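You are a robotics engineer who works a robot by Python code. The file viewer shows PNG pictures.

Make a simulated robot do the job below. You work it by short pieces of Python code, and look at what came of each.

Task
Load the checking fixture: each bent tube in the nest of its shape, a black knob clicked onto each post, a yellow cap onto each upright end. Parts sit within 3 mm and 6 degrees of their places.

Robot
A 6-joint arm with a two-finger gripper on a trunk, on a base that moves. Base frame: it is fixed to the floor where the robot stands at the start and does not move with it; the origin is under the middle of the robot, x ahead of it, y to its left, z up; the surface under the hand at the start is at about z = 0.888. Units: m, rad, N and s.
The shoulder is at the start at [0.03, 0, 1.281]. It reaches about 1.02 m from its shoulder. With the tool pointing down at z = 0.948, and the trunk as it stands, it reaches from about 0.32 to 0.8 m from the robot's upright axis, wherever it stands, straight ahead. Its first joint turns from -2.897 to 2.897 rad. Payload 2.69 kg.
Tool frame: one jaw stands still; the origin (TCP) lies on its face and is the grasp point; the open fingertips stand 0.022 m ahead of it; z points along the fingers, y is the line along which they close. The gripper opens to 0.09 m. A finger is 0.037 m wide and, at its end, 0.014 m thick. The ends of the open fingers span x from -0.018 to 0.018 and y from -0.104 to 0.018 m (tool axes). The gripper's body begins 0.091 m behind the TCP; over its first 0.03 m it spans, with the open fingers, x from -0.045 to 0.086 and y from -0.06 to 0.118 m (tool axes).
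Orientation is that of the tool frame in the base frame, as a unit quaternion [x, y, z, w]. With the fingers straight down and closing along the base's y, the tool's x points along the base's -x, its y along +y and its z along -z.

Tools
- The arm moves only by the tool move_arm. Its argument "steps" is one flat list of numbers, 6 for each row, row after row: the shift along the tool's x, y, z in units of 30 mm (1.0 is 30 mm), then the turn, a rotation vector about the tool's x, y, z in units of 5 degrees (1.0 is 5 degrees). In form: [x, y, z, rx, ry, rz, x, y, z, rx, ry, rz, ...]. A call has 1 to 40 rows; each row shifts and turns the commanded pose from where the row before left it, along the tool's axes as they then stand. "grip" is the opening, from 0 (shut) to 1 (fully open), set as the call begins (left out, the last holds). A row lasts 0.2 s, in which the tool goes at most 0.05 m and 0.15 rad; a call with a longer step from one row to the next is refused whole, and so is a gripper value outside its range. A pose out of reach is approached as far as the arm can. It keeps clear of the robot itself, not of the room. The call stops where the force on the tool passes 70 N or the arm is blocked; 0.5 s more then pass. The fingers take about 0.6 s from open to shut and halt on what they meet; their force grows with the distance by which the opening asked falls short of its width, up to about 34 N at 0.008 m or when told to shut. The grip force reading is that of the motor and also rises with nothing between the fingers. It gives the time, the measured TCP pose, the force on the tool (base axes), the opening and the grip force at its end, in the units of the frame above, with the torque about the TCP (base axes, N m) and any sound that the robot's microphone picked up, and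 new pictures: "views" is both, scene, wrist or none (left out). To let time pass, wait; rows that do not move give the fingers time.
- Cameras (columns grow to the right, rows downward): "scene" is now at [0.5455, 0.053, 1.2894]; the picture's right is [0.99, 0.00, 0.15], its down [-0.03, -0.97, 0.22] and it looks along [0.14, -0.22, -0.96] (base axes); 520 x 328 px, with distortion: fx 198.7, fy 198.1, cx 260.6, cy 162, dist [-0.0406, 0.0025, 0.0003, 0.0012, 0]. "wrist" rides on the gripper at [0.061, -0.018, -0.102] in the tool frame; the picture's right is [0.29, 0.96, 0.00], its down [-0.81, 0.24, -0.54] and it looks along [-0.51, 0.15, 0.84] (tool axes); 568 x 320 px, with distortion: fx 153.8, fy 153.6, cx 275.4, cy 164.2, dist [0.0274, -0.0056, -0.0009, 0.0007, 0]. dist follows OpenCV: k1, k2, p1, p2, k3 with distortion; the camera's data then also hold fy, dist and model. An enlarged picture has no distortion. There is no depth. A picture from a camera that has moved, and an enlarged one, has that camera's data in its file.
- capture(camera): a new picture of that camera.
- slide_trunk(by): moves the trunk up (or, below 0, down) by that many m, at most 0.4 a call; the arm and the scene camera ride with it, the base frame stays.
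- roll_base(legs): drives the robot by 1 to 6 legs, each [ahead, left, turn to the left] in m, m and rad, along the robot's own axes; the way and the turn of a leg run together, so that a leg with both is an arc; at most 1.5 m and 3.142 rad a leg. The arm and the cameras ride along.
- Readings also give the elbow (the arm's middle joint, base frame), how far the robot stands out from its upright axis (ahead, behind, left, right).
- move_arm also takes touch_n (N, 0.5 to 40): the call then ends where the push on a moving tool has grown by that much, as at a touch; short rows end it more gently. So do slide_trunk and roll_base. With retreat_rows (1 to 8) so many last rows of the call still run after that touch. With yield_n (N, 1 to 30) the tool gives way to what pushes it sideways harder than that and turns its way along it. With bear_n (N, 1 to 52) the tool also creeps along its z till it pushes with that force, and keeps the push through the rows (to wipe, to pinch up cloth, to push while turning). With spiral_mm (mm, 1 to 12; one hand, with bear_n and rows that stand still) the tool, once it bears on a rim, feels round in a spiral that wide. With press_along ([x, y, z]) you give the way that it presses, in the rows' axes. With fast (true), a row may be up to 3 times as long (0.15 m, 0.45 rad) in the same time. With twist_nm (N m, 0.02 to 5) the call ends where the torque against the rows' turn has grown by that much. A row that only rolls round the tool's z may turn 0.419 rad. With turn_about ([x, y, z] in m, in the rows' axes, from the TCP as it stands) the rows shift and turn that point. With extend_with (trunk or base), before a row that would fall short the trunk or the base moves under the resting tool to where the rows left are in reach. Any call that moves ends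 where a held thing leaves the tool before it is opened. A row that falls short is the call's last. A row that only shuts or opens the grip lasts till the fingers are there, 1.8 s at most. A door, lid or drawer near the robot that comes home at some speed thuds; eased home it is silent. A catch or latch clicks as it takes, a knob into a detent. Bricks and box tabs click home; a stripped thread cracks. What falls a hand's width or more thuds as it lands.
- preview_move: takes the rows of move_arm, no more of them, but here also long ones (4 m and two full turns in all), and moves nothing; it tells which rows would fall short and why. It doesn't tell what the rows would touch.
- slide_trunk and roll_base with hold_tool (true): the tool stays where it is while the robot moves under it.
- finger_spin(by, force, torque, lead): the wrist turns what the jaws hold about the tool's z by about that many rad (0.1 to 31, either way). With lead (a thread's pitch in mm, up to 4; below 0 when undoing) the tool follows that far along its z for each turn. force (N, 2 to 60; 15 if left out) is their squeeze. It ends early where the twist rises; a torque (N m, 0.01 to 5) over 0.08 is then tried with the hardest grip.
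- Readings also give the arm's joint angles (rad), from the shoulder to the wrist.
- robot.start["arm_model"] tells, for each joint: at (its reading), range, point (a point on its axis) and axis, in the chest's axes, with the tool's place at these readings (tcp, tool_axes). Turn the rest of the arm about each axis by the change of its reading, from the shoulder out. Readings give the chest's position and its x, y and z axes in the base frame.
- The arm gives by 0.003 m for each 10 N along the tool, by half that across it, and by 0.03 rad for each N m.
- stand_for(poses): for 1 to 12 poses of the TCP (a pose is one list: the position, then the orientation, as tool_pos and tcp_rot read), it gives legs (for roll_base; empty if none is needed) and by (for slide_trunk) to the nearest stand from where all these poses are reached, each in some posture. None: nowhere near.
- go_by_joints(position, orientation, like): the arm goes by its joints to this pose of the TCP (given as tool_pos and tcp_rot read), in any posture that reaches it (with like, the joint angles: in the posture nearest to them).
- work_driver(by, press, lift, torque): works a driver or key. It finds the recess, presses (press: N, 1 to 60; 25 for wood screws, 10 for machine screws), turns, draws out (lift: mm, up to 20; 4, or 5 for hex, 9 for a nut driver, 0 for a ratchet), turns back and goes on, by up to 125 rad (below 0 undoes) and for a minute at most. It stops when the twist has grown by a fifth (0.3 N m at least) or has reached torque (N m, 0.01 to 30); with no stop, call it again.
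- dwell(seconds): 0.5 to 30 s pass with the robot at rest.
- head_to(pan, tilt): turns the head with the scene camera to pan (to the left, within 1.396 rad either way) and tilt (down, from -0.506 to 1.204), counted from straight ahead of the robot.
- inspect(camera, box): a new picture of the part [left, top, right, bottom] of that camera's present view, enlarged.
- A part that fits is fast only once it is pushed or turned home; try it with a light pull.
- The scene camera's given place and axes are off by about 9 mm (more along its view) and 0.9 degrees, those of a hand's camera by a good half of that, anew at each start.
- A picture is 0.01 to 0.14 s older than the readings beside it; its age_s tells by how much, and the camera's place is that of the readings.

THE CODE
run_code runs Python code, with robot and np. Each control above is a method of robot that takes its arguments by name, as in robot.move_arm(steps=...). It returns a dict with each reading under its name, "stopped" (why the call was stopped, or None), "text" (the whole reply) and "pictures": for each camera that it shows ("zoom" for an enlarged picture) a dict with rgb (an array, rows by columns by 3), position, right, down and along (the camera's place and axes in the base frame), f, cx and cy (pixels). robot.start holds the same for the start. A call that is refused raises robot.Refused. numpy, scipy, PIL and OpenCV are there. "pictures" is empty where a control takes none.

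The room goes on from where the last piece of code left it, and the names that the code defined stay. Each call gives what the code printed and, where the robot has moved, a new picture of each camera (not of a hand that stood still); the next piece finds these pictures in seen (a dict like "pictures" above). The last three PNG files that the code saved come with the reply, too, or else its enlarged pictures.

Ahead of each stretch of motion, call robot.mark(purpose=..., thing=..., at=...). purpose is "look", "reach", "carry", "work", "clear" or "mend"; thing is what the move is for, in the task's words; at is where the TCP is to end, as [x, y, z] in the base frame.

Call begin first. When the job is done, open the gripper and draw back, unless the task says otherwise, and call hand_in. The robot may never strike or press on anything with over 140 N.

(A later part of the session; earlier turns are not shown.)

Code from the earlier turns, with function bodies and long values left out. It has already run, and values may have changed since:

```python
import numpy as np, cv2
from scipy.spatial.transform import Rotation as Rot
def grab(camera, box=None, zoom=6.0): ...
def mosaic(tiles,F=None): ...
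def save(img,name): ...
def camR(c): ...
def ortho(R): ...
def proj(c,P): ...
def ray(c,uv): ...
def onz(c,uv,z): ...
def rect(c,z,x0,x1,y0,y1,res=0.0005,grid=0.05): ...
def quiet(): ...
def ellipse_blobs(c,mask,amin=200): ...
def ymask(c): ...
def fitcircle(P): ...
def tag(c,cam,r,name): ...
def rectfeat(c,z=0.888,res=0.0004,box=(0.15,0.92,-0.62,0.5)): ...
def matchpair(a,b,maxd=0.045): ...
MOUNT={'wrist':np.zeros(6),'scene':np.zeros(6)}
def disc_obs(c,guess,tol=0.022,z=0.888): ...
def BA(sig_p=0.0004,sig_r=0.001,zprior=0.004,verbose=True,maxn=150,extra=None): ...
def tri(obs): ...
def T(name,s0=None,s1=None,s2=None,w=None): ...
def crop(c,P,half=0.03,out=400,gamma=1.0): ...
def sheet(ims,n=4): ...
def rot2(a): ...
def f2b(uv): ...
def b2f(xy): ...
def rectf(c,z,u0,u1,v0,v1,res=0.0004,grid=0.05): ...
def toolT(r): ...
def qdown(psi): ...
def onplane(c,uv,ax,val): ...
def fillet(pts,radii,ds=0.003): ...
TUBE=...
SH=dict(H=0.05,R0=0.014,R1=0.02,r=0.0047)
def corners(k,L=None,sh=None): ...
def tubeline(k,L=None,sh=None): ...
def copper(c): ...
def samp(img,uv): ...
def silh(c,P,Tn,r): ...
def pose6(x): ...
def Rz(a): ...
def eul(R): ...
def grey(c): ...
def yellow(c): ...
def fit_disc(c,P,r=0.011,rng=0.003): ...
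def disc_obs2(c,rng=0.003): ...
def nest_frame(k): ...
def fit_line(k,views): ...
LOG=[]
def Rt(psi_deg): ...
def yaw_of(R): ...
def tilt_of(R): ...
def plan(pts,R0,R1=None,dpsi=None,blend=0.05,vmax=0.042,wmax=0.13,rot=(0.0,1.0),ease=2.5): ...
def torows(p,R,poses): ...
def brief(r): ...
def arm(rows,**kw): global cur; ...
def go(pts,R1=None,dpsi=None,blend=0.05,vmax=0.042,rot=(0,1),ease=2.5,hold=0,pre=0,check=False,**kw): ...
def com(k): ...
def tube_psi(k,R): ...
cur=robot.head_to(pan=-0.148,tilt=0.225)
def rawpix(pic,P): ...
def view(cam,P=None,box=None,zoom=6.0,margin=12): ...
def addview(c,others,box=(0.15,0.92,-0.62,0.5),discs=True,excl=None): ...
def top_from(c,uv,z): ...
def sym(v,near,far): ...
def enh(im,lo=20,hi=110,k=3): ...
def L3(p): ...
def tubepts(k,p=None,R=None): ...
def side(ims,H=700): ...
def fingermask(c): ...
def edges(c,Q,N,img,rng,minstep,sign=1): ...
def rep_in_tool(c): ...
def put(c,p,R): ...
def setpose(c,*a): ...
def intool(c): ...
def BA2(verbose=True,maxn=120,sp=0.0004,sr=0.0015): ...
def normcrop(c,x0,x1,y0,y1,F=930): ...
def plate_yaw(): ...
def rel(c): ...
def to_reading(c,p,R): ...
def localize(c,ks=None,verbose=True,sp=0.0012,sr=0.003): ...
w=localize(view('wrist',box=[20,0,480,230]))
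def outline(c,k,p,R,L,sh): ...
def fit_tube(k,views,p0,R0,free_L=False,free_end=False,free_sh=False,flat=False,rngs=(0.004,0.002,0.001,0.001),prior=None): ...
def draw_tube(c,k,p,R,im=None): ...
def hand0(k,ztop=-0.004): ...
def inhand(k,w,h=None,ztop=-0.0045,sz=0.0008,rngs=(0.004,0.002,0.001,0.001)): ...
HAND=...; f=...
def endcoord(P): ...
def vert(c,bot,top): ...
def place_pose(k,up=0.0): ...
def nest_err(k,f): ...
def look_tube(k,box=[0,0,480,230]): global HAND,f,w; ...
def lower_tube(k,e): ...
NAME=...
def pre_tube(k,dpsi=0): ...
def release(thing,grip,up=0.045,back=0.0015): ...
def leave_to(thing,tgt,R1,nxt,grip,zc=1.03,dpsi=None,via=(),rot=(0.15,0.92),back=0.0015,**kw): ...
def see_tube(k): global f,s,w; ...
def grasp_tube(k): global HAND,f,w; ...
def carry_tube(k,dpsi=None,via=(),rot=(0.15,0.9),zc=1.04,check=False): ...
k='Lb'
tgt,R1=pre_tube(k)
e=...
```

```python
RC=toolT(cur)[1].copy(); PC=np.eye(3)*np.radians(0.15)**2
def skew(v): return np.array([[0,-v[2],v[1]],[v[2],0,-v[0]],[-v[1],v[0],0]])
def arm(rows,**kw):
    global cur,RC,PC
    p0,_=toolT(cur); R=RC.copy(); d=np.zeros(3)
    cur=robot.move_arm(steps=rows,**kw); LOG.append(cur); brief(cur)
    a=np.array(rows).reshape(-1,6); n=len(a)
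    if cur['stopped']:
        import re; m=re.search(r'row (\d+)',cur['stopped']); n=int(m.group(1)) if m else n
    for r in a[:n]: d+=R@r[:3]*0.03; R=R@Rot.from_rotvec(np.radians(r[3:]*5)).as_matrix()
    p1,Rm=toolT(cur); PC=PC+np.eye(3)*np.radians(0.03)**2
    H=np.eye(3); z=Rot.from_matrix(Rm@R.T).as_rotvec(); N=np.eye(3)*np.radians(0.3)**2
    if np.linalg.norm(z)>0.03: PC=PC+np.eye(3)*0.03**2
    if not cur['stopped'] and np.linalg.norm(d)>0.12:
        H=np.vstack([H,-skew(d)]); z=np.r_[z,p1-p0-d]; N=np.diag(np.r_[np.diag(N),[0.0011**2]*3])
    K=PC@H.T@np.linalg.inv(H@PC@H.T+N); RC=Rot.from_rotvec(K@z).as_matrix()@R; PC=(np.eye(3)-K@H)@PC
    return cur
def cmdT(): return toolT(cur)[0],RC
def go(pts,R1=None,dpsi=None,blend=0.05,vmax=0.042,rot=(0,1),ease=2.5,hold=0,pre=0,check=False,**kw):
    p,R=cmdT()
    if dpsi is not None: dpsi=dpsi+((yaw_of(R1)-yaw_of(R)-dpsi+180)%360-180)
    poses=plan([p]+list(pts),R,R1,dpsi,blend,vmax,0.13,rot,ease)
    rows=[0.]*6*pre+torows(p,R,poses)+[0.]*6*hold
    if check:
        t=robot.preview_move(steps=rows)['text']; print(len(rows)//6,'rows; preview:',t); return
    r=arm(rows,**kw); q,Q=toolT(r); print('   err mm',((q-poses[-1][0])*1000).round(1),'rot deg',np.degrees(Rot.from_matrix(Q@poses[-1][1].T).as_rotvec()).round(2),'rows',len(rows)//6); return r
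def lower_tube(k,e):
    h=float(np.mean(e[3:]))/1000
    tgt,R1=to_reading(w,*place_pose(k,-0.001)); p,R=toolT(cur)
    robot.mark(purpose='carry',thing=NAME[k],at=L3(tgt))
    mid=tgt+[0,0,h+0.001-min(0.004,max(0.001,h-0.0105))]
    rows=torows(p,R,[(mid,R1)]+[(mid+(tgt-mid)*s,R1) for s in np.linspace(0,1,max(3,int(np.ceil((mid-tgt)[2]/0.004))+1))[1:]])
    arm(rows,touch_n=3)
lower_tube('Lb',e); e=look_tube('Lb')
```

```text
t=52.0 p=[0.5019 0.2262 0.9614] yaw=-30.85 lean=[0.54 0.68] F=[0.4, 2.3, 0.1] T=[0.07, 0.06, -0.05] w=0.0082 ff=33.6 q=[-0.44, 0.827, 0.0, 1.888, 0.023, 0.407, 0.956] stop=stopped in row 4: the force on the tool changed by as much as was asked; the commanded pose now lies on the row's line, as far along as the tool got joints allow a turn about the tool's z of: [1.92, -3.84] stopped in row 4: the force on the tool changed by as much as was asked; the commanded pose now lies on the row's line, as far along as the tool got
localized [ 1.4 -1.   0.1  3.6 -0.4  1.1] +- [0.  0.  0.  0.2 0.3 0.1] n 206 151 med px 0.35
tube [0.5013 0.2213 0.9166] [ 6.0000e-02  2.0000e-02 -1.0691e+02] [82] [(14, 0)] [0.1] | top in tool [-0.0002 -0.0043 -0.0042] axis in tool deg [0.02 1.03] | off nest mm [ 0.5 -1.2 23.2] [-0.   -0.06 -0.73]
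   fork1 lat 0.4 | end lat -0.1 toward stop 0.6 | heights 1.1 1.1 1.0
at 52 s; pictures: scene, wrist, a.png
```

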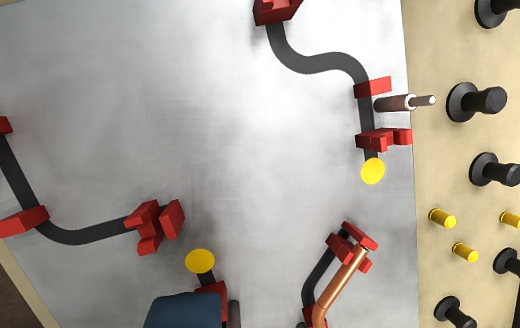

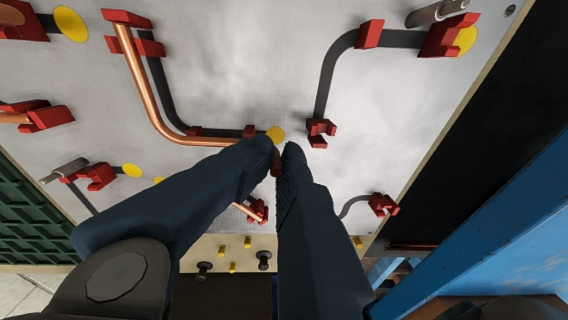

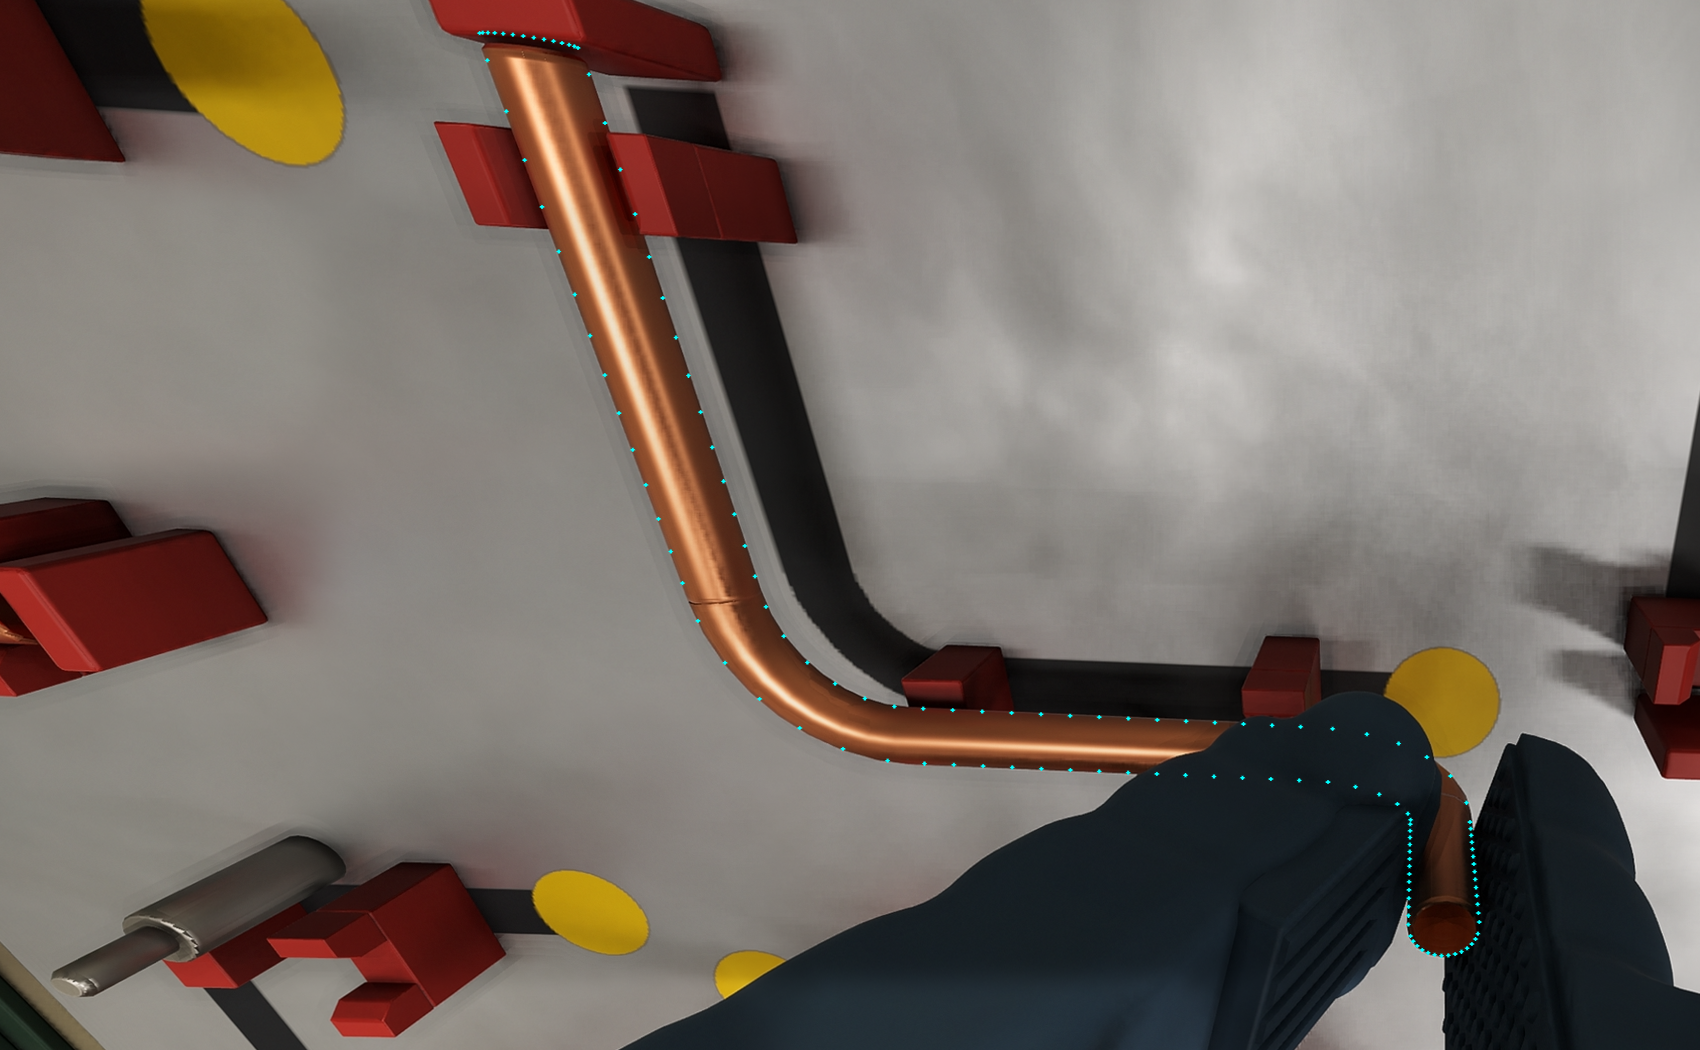

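```python
k='Lc'; tgt,R1=pre_tube(k)
leave_to(NAME['Lb'],tgt,R1,NAME[k],0.22)
if see_tube(k) and grasp_tube(k): e=carry_tube(k)
```

```text
t=52.9 p=[0.5019 0.2264 0.9597] yaw=-30.85 lean=[0.32 0.74] F=[2.2, 0.4, 0.3] T=[-0.02, -0.02, -0.03] w=0.0201 ff=0.1 q=[-0.443, 0.829, 0.0, 1.887, 0.021, 0.408, 0.96] stop=None joints allow a turn about the tool's z of: [1.92, -3.84]
t=57.5 p=[ 0.3819 -0.3185  0.9841] yaw=-2.41 lean=[0. 0.] F=[0.3, -0.2, 1.0] T=[-0.02, 0.0, 0.01] w=0.0201 ff=0.0 q=[0.735, 0.724, 0.0, 2.047, 0.003, 0.367, -0.695] stop=None joints allow a turn about the tool's z of: [3.665, -2.269]
   err mm [-0.2 -0.4  1.8] rot deg [-0.    0.    0.04] rows 18
Lc [ 0.3812 -0.3272  0.8961] [-1.0000e-02 -0.0000e+00 -1.0629e+02] [110, 10] [(14, 12), (0, 0)] [0.12, 0.02] moved mm [-0.6 -3.1 -0.2] top in tool [ 0.0003 -0.0087  0.039 ]
t=59.0 p=[ 0.3834 -0.3198  0.9391] yaw=-2.41 lean=[0.   0.11] F=[0.4, 0.3, 0.1] T=[-0.01, 0.05, -0.01] w=0.0201 ff=0.0 q=[0.738, 0.831, 0.0, 2.016, 0.005, 0.291, -0.7] stop=None joints allow a turn about the tool's z of: [3.665, -2.269]
   err mm [ 1.9  1.2 -1. ] rot deg [ 0.11 -0.   -0.  ] rows 5
t=59.7 p=[ 0.3836 -0.3198  0.9395] yaw=-2.41 lean=[0.   0.23] F=[-0.5, -0.6, 1.3] T=[0.01, 0.0, 0.01] w=0.0076 ff=34.1 q=[0.738, 0.831, 0.0, 2.014, 0.007, 0.297, -0.702] stop=None mean force: [0.04, -0.24, 0.04] joints allow a turn about the tool's z of: [3.665, -2.269]
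tube [ 0.3826 -0.3246  0.8946] [  -0.67   -1.69 -106.75] [101] [(14, 12)] [0.09] | top in tool [-0.0002 -0.0036 -0.0041] axis in tool deg [-1.07  1.7 ] | off nest mm [ -75.  -721.2    1.2] [-1.43  1.12 -0.6 ]
t=65.5 p=[0.4565 0.4001 0.9748] yaw=-1.70 lean=[1.29 1.7 ] F=[0.1, -1.5, -0.1] T=[0.05, -0.02, -0.01] w=0.0076 ff=34.1 q=[-0.75, 0.878, 0.0, 1.696, 0.016, 0.527, 0.766] stop=None joints allow a turn about the tool's z of: [2.269, -3.665]
   err mm [-1.  -0.3  1.2] rot deg [ 0.04 -0.17  0.1 ] rows 24
localized [ 1.4  0.3  0.3  2.   1.2 -1.4] +- [0.1 0.1 0.1 0.7 0.8 0.3] n 106 70 med px 0.28
tube [0.4575 0.3969 0.9303] [  -0.14    0.36 -106.02] [93] [(14, 14)] [0.1] | top in tool [ 0.0001 -0.0037 -0.0043] axis in tool deg [-1.21  1.47] | off nest mm [-0.1  0.2 36.9] [0.38 0.03 0.16]
   fork1 lat -0.1 | end lat 0.4 toward stop 0.1 | heights 14.6 14.1 13.9
at 66 s; pictures: scene, wrist, a.png
```

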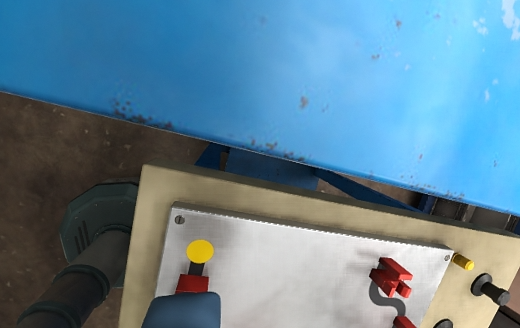

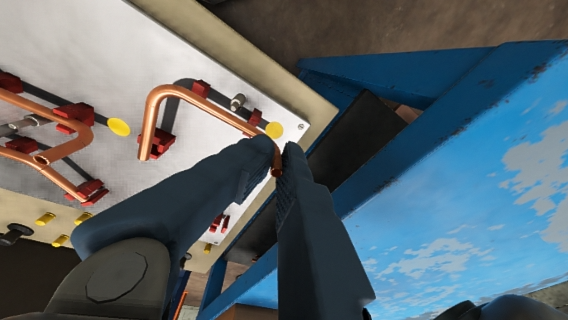

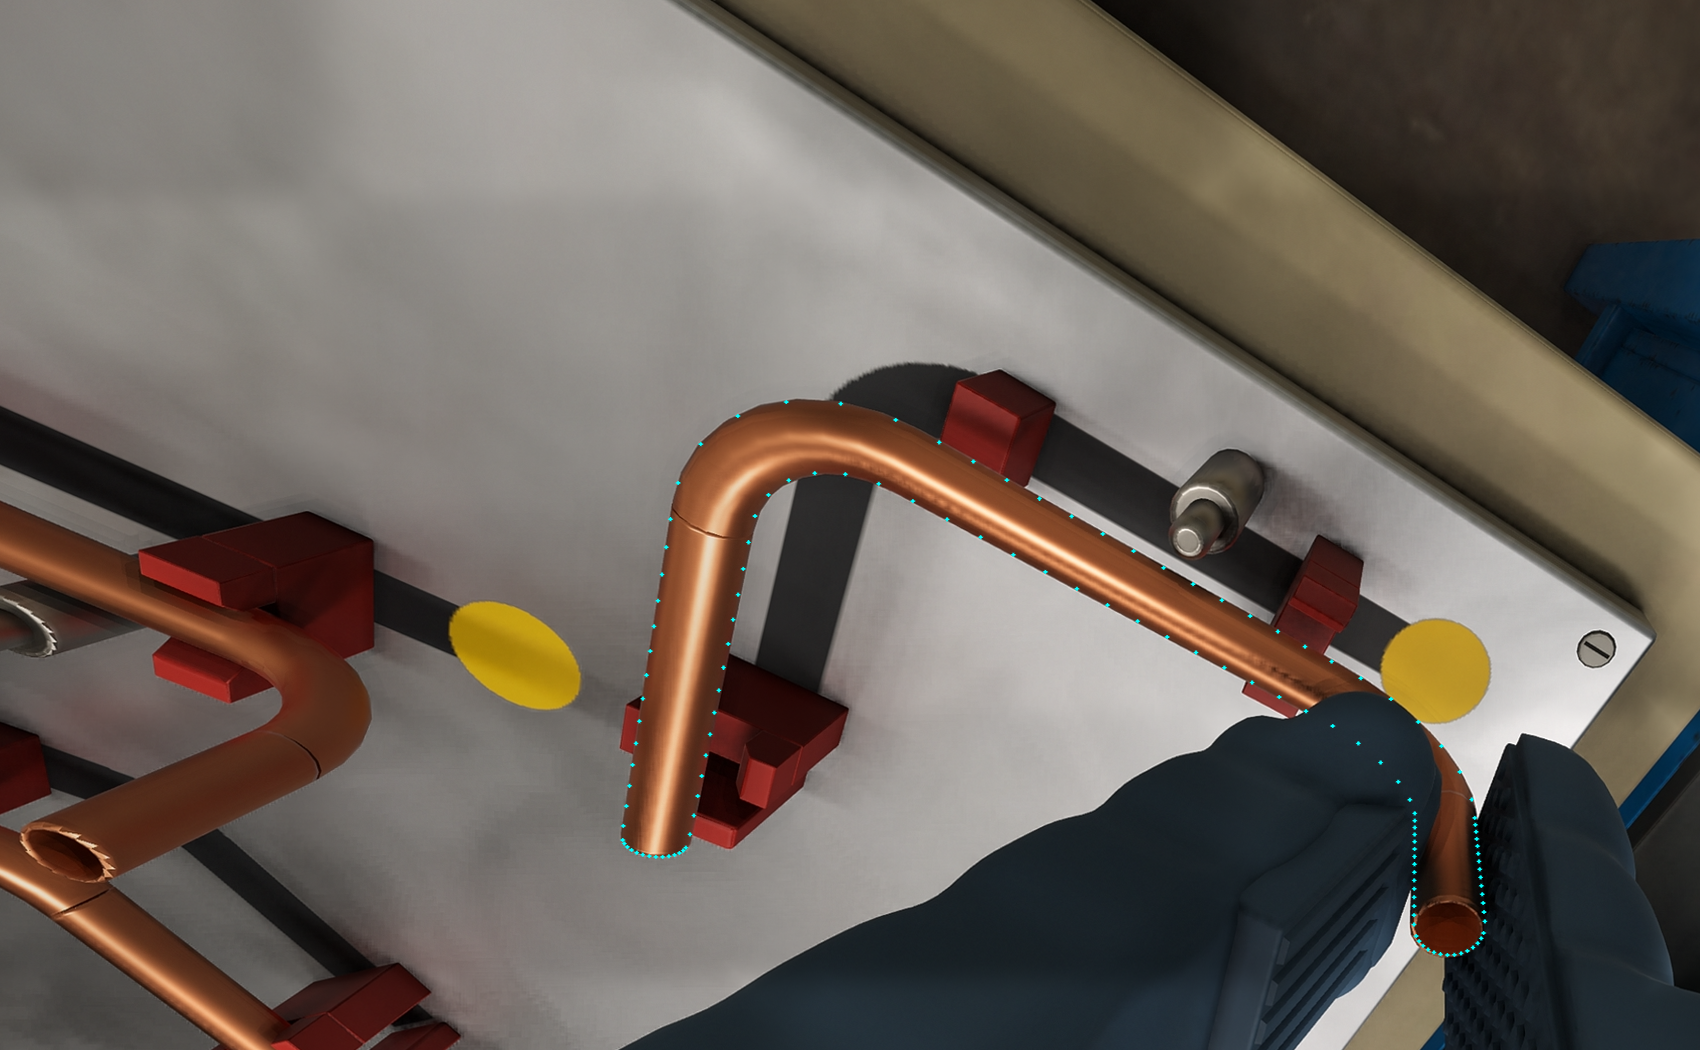

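```python
lower_tube('Lc',e); e=look_tube('Lc')
p,R=toolT(cur)
for k in ('La','Z'):
    tgt,R1=pre_tube(k)
    go([np.r_[p[:2],1.03],[0.40,0.0,1.03],np.r_[tgt[:2],1.03],tgt,tgt-[0,0,0.042]],R1,blend=0.03,check=True)
```

```text
t=67.2 p=[0.457  0.4009 0.9603] yaw=-1.71 lean=[1.16 1.13] F=[1.7, -0.3, -1.3] T=[-0.08, -0.03, 0.07] w=0.0076 ff=34.1 q=[-0.752, 0.909, 0.0, 1.681, 0.0, 0.52, 0.782] stop=stopped in row 4: the force on the tool changed by as much as was asked; the commanded pose now lies on the row's line, as far along as the tool got joints allow a turn about the tool's z of: [2.094, -3.665] stopped in row 4: the force on the tool changed by as much as was asked; the commanded pose now lies on the row's line, as far along as the tool got
localized [ 1.2 -0.6 -0.1  0.9  0.5 -0.3] +- [0.1 0.1 0.1 0.7 0.8 0.3] n 89 53 med px 0.34
tube [0.4579 0.3962 0.9154] [-7.0000e-02 -3.1000e-01 -1.0601e+02] [81] [(14, 0)] [0.17] | top in tool [-0.0001 -0.0038 -0.0043] axis in tool deg [-1.24  1.49] | off nest mm [ 0.2 -0.5 22. ] [-0.28  0.15  0.17]
   fork1 lat 0.4 | end lat -0.1 toward stop 0.7 | heights 0.0 0.5 0.4
24 rows; preview: every row is in reach
19 rows; preview: would fall short: row 16 (row 16: joint 3 at its end (1 is at the shoulder); short by 0.008 m and 0.0 rad; another posture of the arm reaches the last pose; with extend_with the robot looks for a place from which the rows are in reach)
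at 67 s; pictures: scene, wrist, a.png
```

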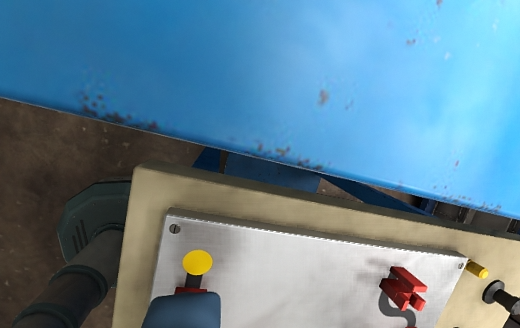

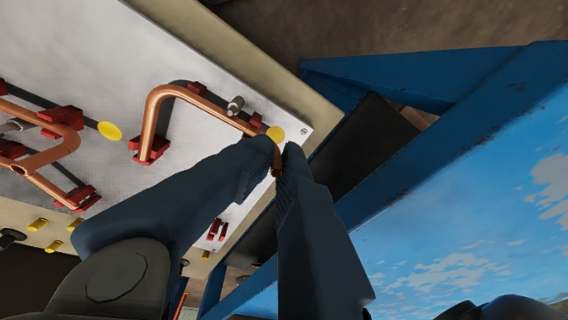

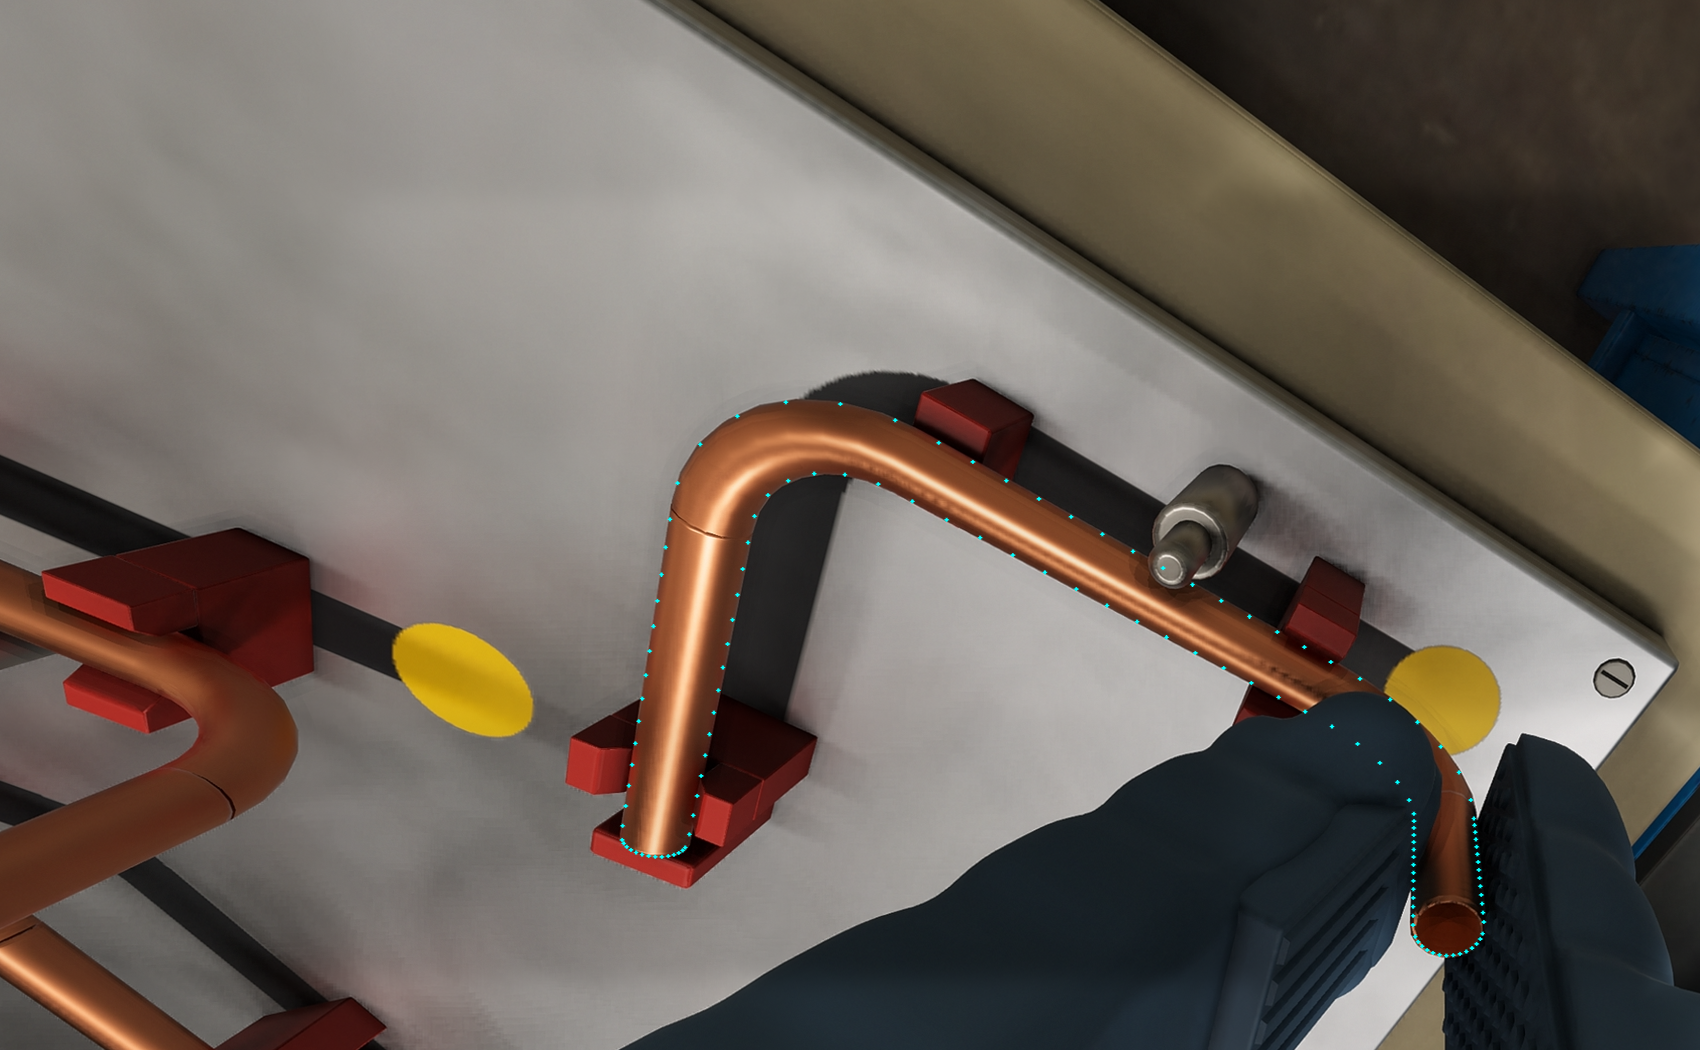

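```python
k='La'; tgt,R1=pre_tube(k,dpsi=4)
p,R=toolT(cur); q=p+R[:,1]*0.0015
robot.mark(purpose='clear',thing=NAME['Lc'],at=L3(q+[0,0,0.06]))
arm([0.]*6+torows(p,R,[(q,R),(q+[0,0,0.01],R),(q+[0,0,0.03],R),(q+[0,0,0.05],R),(q+[0,0,0.06],R)]),grip=0.22)
robot.mark(purpose='reach',thing=NAME[k],at=L3(tgt))
cur=robot.slide_trunk(by=-0.22,hold_tool=True); brief(cur); print(cur['chest position'],cur['elbow'])
PC=PC+np.eye(3)*np.radians(0.2)**2
go([[0.40,0.0,1.03],np.r_[tgt[:2],1.03],tgt],R1,blend=[0.12,0.03],check=True)
```

```text
t=69.0 p=[0.4548 0.4021 1.0204] yaw=-1.93 lean=[1.17 1.35] F=[0.0, -0.7, 0.0] T=[-0.01, 0.0, 0.04] w=0.0201 ff=0.0 q=[-0.756, 0.796, 0.0, 1.702, 0.003, 0.611, 0.787] stop=None joints allow a turn about the tool's z of: [2.094, -3.665]
t=72.8 p=[0.4547 0.4023 1.0206] yaw=-1.93 lean=[1.17 1.35] F=[0.0, -0.2, -0.5] T=[0.02, 0.0, -0.02] w=0.0201 ff=0.0 q=[-0.756, 0.489, 0.0, 1.571, 0.003, 1.049, 0.789] stop=None
[0.0029, 0.0017, 1.0609] [0.1933, 0.1558, 1.402]
21 rows; preview: every row is in reach
at 73 s; pictures: scene, wrist
```

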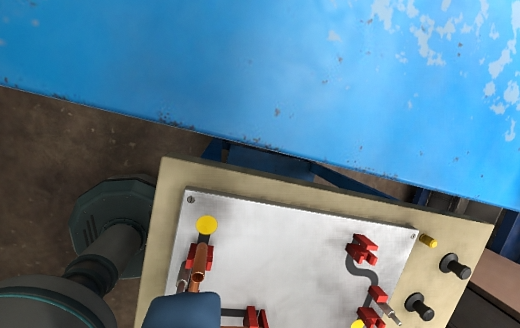

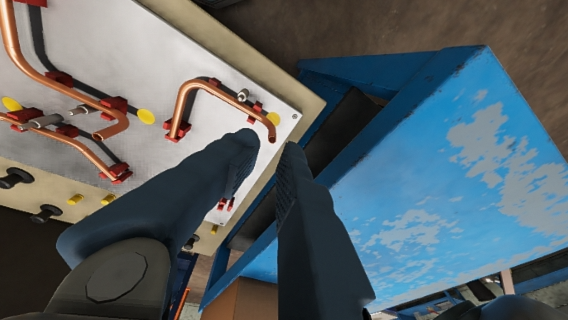

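```python
W6=localize(view('wrist',box=[0,0,400,300]))
def sceneview(box=None,P=None,margin=20):
    c=view('scene',P,box=box,margin=margin)
    if c is None: return None
    m=MOUNT['scene']; c['position']=c['rep_p']+c['rep_R']@m[:3]; c['right'],c['down'],c['along']=(c['rep_R']@Rot.from_rotvec(m[3:]).as_matrix()).T; c['delta']=np.zeros(6); return c
S6=sceneview([130,140,520,328])
go([[0.40,0.0,1.03],np.r_[tgt[:2],1.03],tgt],R1,blend=[0.12,0.03],rot=(0,0.9))
if see_tube(k) and grasp_tube(k): e=carry_tube(k)
```

```text
localized [ 1.6  0.1  0.4 -0.8  1.7 -0.6] +- [0.1 0.1 0.1 0.5 0.6 0.2] n 137 82 med px 0.31
t=78.0 p=[ 0.2265 -0.2907  0.9801] yaw=13.21 lean=[0.2  0.25] F=[0.4, -0.3, -0.3] T=[-0.02, 0.02, 0.0] w=0.0201 ff=0.1 q=[0.981, 0.059, 0.0, 2.33, 0.007, 0.752, -1.216] stop=None joints allow a turn about the tool's z of: [4.189, -1.745]
   err mm [ 1.2 -3.3 -1.7] rot deg [ 0.25 -0.2   0.07] rows 21
La [ 0.2285 -0.2942  0.897 ] [ 1.0000e-02 -1.0000e-02 -1.0622e+02] [122, 28] [(13, 12), (0, 0)] [0.14, 0.19] moved mm [ 1.8 -0.9  1.2] top in tool [-0.001  -0.004   0.0341]
t=79.4 p=[ 0.2258 -0.2865  0.9414] yaw=13.21 lean=[0.2  0.25] F=[-0.3, 0.7, 1.0] T=[-0.01, 0.01, -0.01] w=0.0201 ff=0.1 q=[0.974, 0.131, 0.0, 2.379, 0.009, 0.632, -1.213] stop=None joints allow a turn about the tool's z of: [4.189, -1.745]
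   err mm [-1.3  1.7  0.4] rot deg [ 0.25 -0.2  -0.  ] rows 5
t=80.2 p=[ 0.2273 -0.2858  0.9415] yaw=13.21 lean=[ 0.25 -0.2 ] F=[0.0, 0.5, 0.5] T=[0.05, 0.0, -0.04] w=0.0081 ff=34.2 q=[0.97, 0.129, 0.0, 2.384, 0.005, 0.623, -1.204] stop=None mean force: [-0.05, 0.12, -0.16] joints allow a turn about the tool's z of: [4.189, -1.745]
tube [ 0.228  -0.2911  0.8962] [  -0.16   -1.76 -105.82] [115] [(14, 11)] [0.09] | top in tool [-0.0003 -0.004  -0.0036] axis in tool deg [-1.2   1.21] | off nest mm [-275.4 -325.4    2.8] [-1.65  0.65  0.35]
t=84.5 p=[0.5008 0.0373 0.972 ] yaw=12.76 lean=[0.75 1.58] F=[0.6, -0.6, -0.6] T=[0.02, -0.01, -0.02] w=0.0081 ff=34.1 q=[-0.066, 0.314, 0.0, 2.0, 0.037, 0.81, -0.182] stop=None joints allow a turn about the tool's z of: [3.142, -2.793]
   err mm [-1.3 -1.1 -1.9] rot deg [ 0.14  0.16 -0.11] rows 16
localized [ 0.   0.8 -0.2 -0.6 -1.2  1.2] +- [0.1 0.1 0.1 0.4 1.  0.2] n 110 81 med px 0.26
tube [0.5019 0.0342 0.9266] [-1.000e-02  4.600e-01 -1.062e+02] [86] [(13, 13)] [0.1] | top in tool [-0.0001 -0.0043 -0.0038] axis in tool deg [-0.92  0.92] | off nest mm [-1.5 -0.1 33.2] [ 0.44 -0.12 -0.03]
   fork1 lat -1.4 | end lat -0.6 toward stop -1.4 | heights 10.9 10.4 10.3
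at 85 s; pictures: scene, wrist, a.png
```

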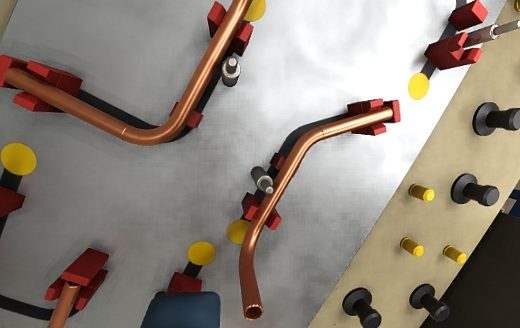

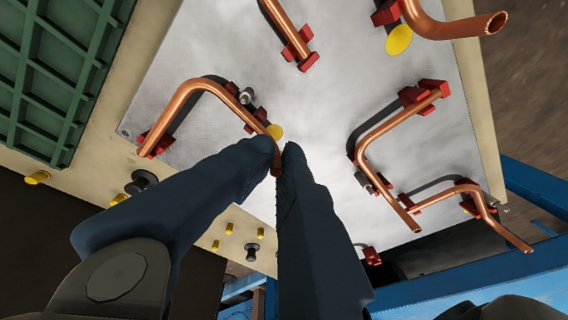

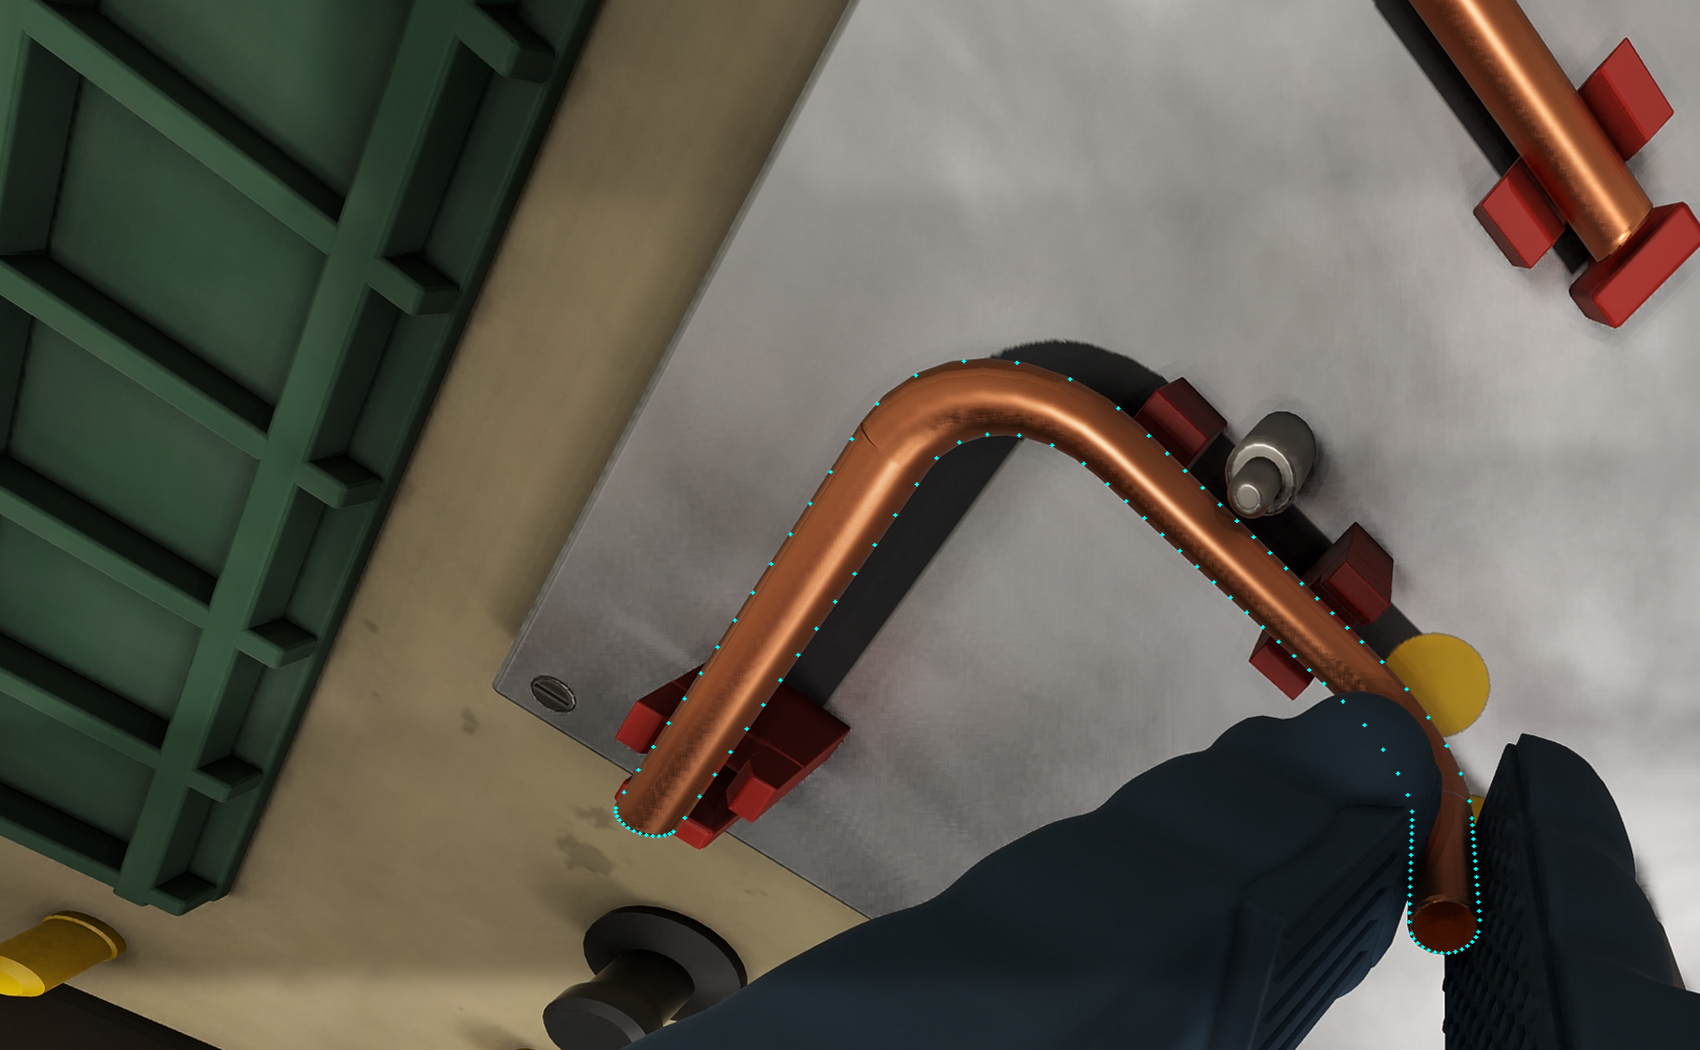

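```python
W7=w; S7=sceneview([0,0,520,328])
lower_tube('La',e); e=look_tube('La'); save(draw_tube(w,'La',f['p'],f['R'])[300:1150,600:1900],'b.png')
if f['ok'] and max(e[3:])<1.8:
    k='Z'; tgt,R1=pre_tube(k,dpsi=-5)
    leave_to(NAME['La'],tgt,R1,NAME[k],0.22); okZ=see_tube(k); print(okZ)
```

```text
t=86.2 p=[0.5031 0.0383 0.9608] yaw=12.75 lean=[0.81 1.01] F=[0.2, 0.2, 0.2] T=[-0.05, 0.07, -0.05] w=0.0078 ff=33.8 q=[-0.073, 0.335, 0.0, 2.002, 0.023, 0.787, -0.166] stop=stopped in row 4: the force on the tool changed by as much as was asked; the commanded pose now lies on the row's line, as far along as the tool got joints allow a turn about the tool's z of: [3.142, -2.793] stopped in row 4: the force on the tool changed by as much as was asked; the commanded pose now lies on the row's line, as far along as the tool got
localized [-0.3  0.2  0.7 -0.4  0.4  0.3] +- [0.1 0.  0.1 0.4 0.9 0.2] n 110 78 med px 0.29
tube [0.5036 0.0342 0.9167] [ 1.0000e-01  6.0000e-02 -1.0613e+02] [69] [(14, 0)] [0.09] | top in tool [ 0.0002 -0.0044 -0.0043] axis in tool deg [-0.87  0.78] | off nest mm [ 0.2 -0.2 23.3] [ 0.03 -0.11  0.04]
   fork1 lat 0.3 | end lat -0.0 toward stop 0.3 | heights 1.2 1.1 1.3
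t=87.1 p=[0.504  0.0392 0.9611] yaw=12.75 lean=[0.7 1. ] F=[0.2, 0.9, -0.3] T=[0.02, 0.03, -0.01] w=0.0196 ff=0.0 q=[-0.075, 0.333, 0.0, 2.002, 0.023, 0.791, -0.164] stop=None joints allow a turn about the tool's z of: [3.142, -2.793]
t=89.9 p=[ 0.3081 -0.0985  0.9836] yaw=-4.59 lean=[-0.12 -0.11] F=[0.5, -0.6, -0.1] T=[0.01, -0.01, -0.01] w=0.0196 ff=0.1 q=[0.339, -0.075, 0.0, 2.463, 0.0, 0.754, -0.258] stop=None joints allow a turn about the tool's z of: [3.142, -2.618]
   err mm [-1.3  0.1  1.5] rot deg [-0.11  0.12 -0.05] rows 11
Z [ 0.3085 -0.1051  0.8958] [ 2.0000e-02 -2.0000e-02 -1.0604e+02] [170, 40] [(14, 14), (0, 0)] [0.1, 0.45] moved mm [-0.4 -0.5 -0.3] top in tool [-0.001  -0.0065  0.0388]
True
at 90 s; pictures: scene, wrist, b.png, a.png
```

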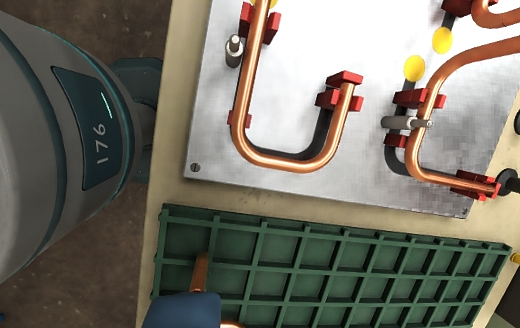

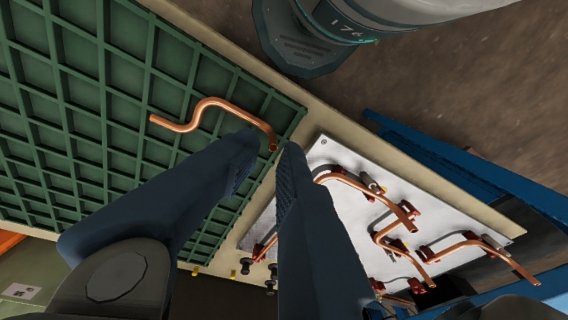

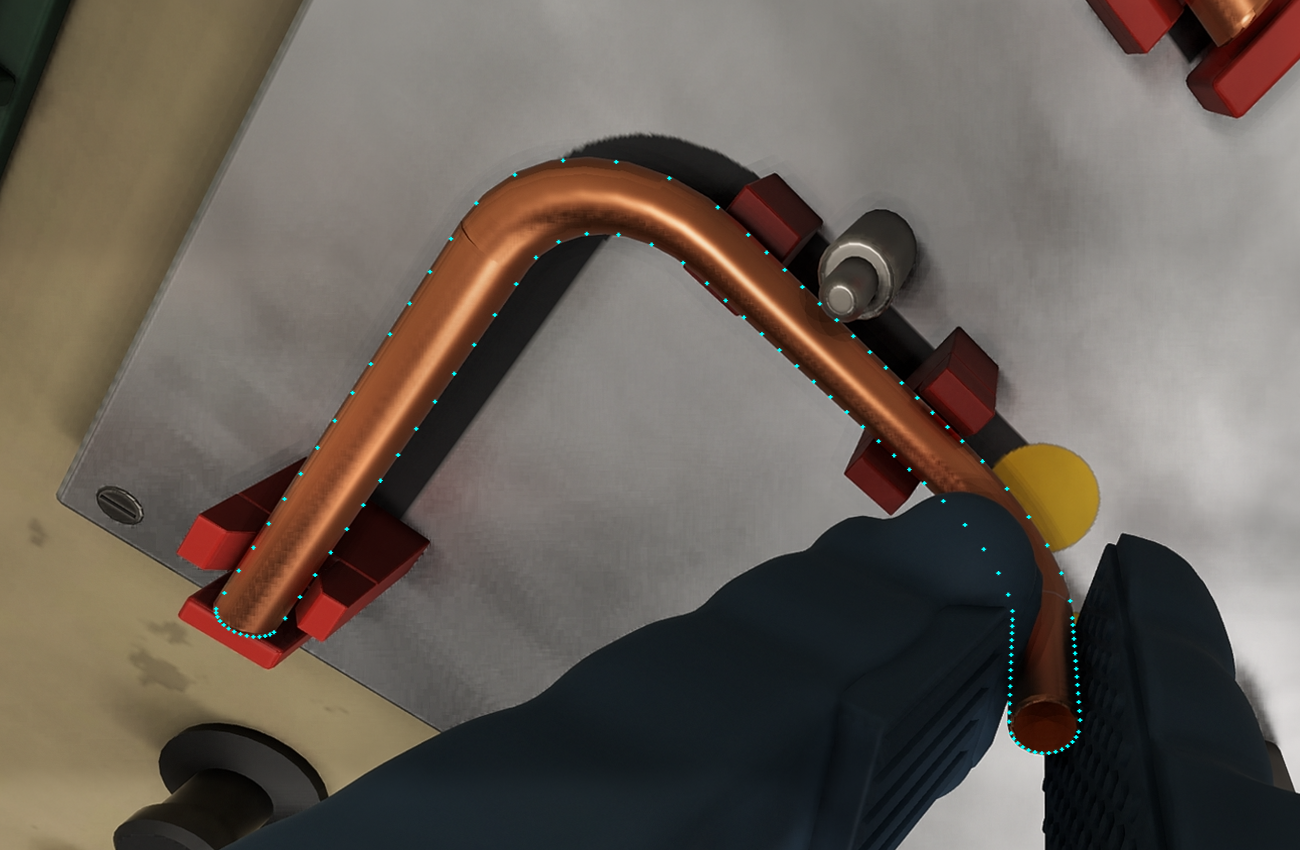

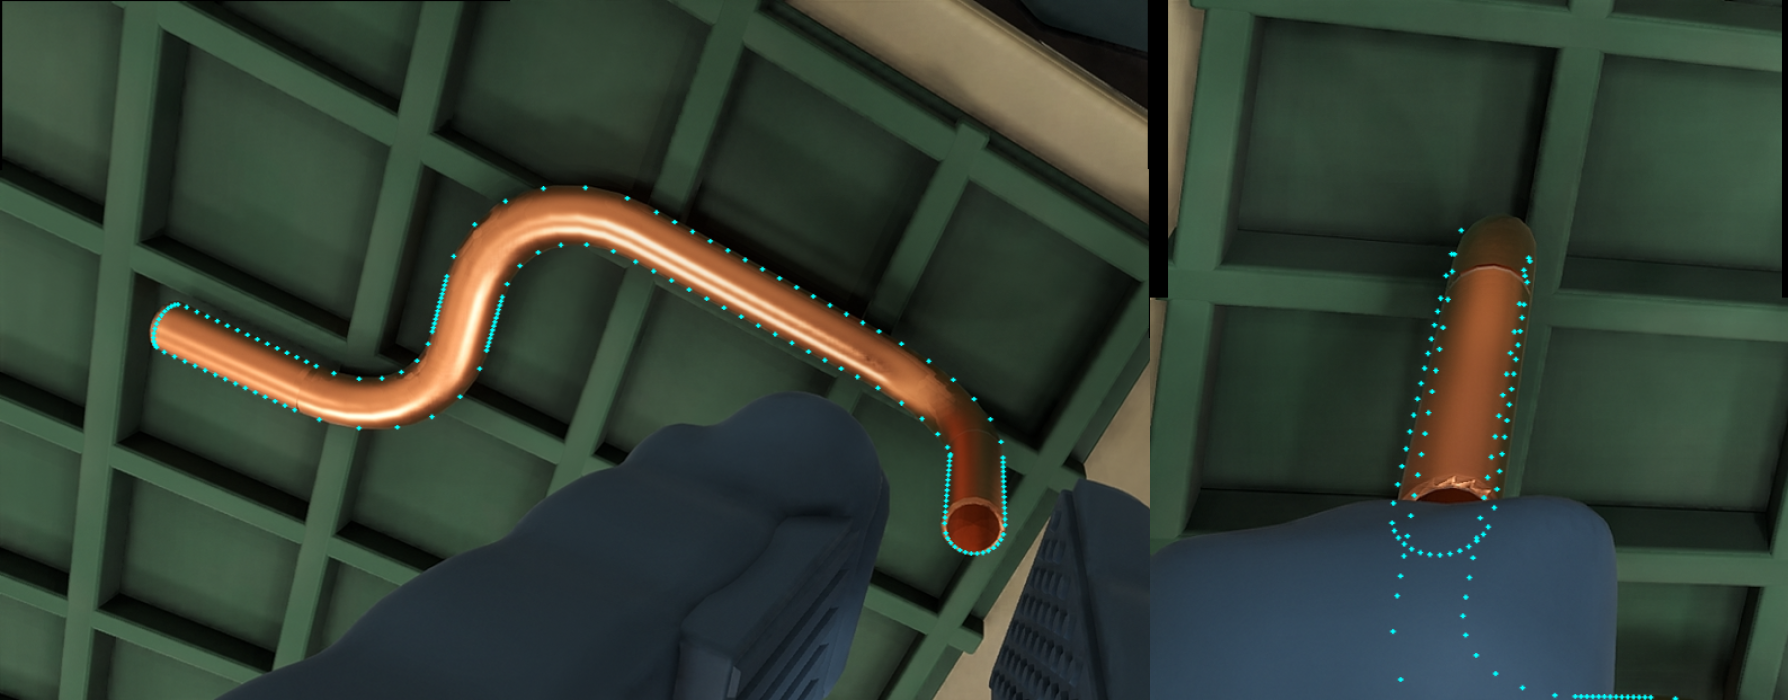

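```python
S8=sceneview([130,0,520,230])
if grasp_tube('Z'):
    carry_tube('Z',dpsi=180,rot=(0.1,0.92),check=True)
```

```text
t=91.4 p=[ 0.3108 -0.0981  0.9395] yaw=-4.59 lean=[-0.12 -0.11] F=[-0.2, -0.4, 0.5] T=[-0.01, 0.02, -0.02] w=0.0196 ff=0.0 q=[0.337, 0.031, 0.0, 2.512, -0.002, 0.597, -0.257] stop=None joints allow a turn about the tool's z of: [3.142, -2.618]
   err mm [ 1.8  0.8 -0.3] rot deg [-0.11  0.12 -0.  ] rows 5
t=92.1 p=[ 0.3095 -0.0984  0.9389] yaw=-4.59 lean=[-0.12 -0.11] F=[-0.1, 0.2, -0.3] T=[0.04, 0.02, 0.04] w=0.0079 ff=33.7 q=[0.34, 0.033, 0.0, 2.512, 0.0, 0.599, -0.26] stop=None mean force: [-0.33, 0.23, 0.13] joints allow a turn about the tool's z of: [3.142, -2.618]
tube [ 0.3089 -0.1033  0.8947] [-4.0000e-02 -1.4000e+00 -1.0659e+02] [154] [(14, 14)] [0.13] | top in tool [-0.     -0.0038 -0.0048] axis in tool deg [-0.23  1.24] | off nest mm [-344.4 -312.9    1.3] [  1.33  -0.43 179.58]
30 rows; preview: every row is in reach
at 92 s; pictures: scene, wrist, a.png
```

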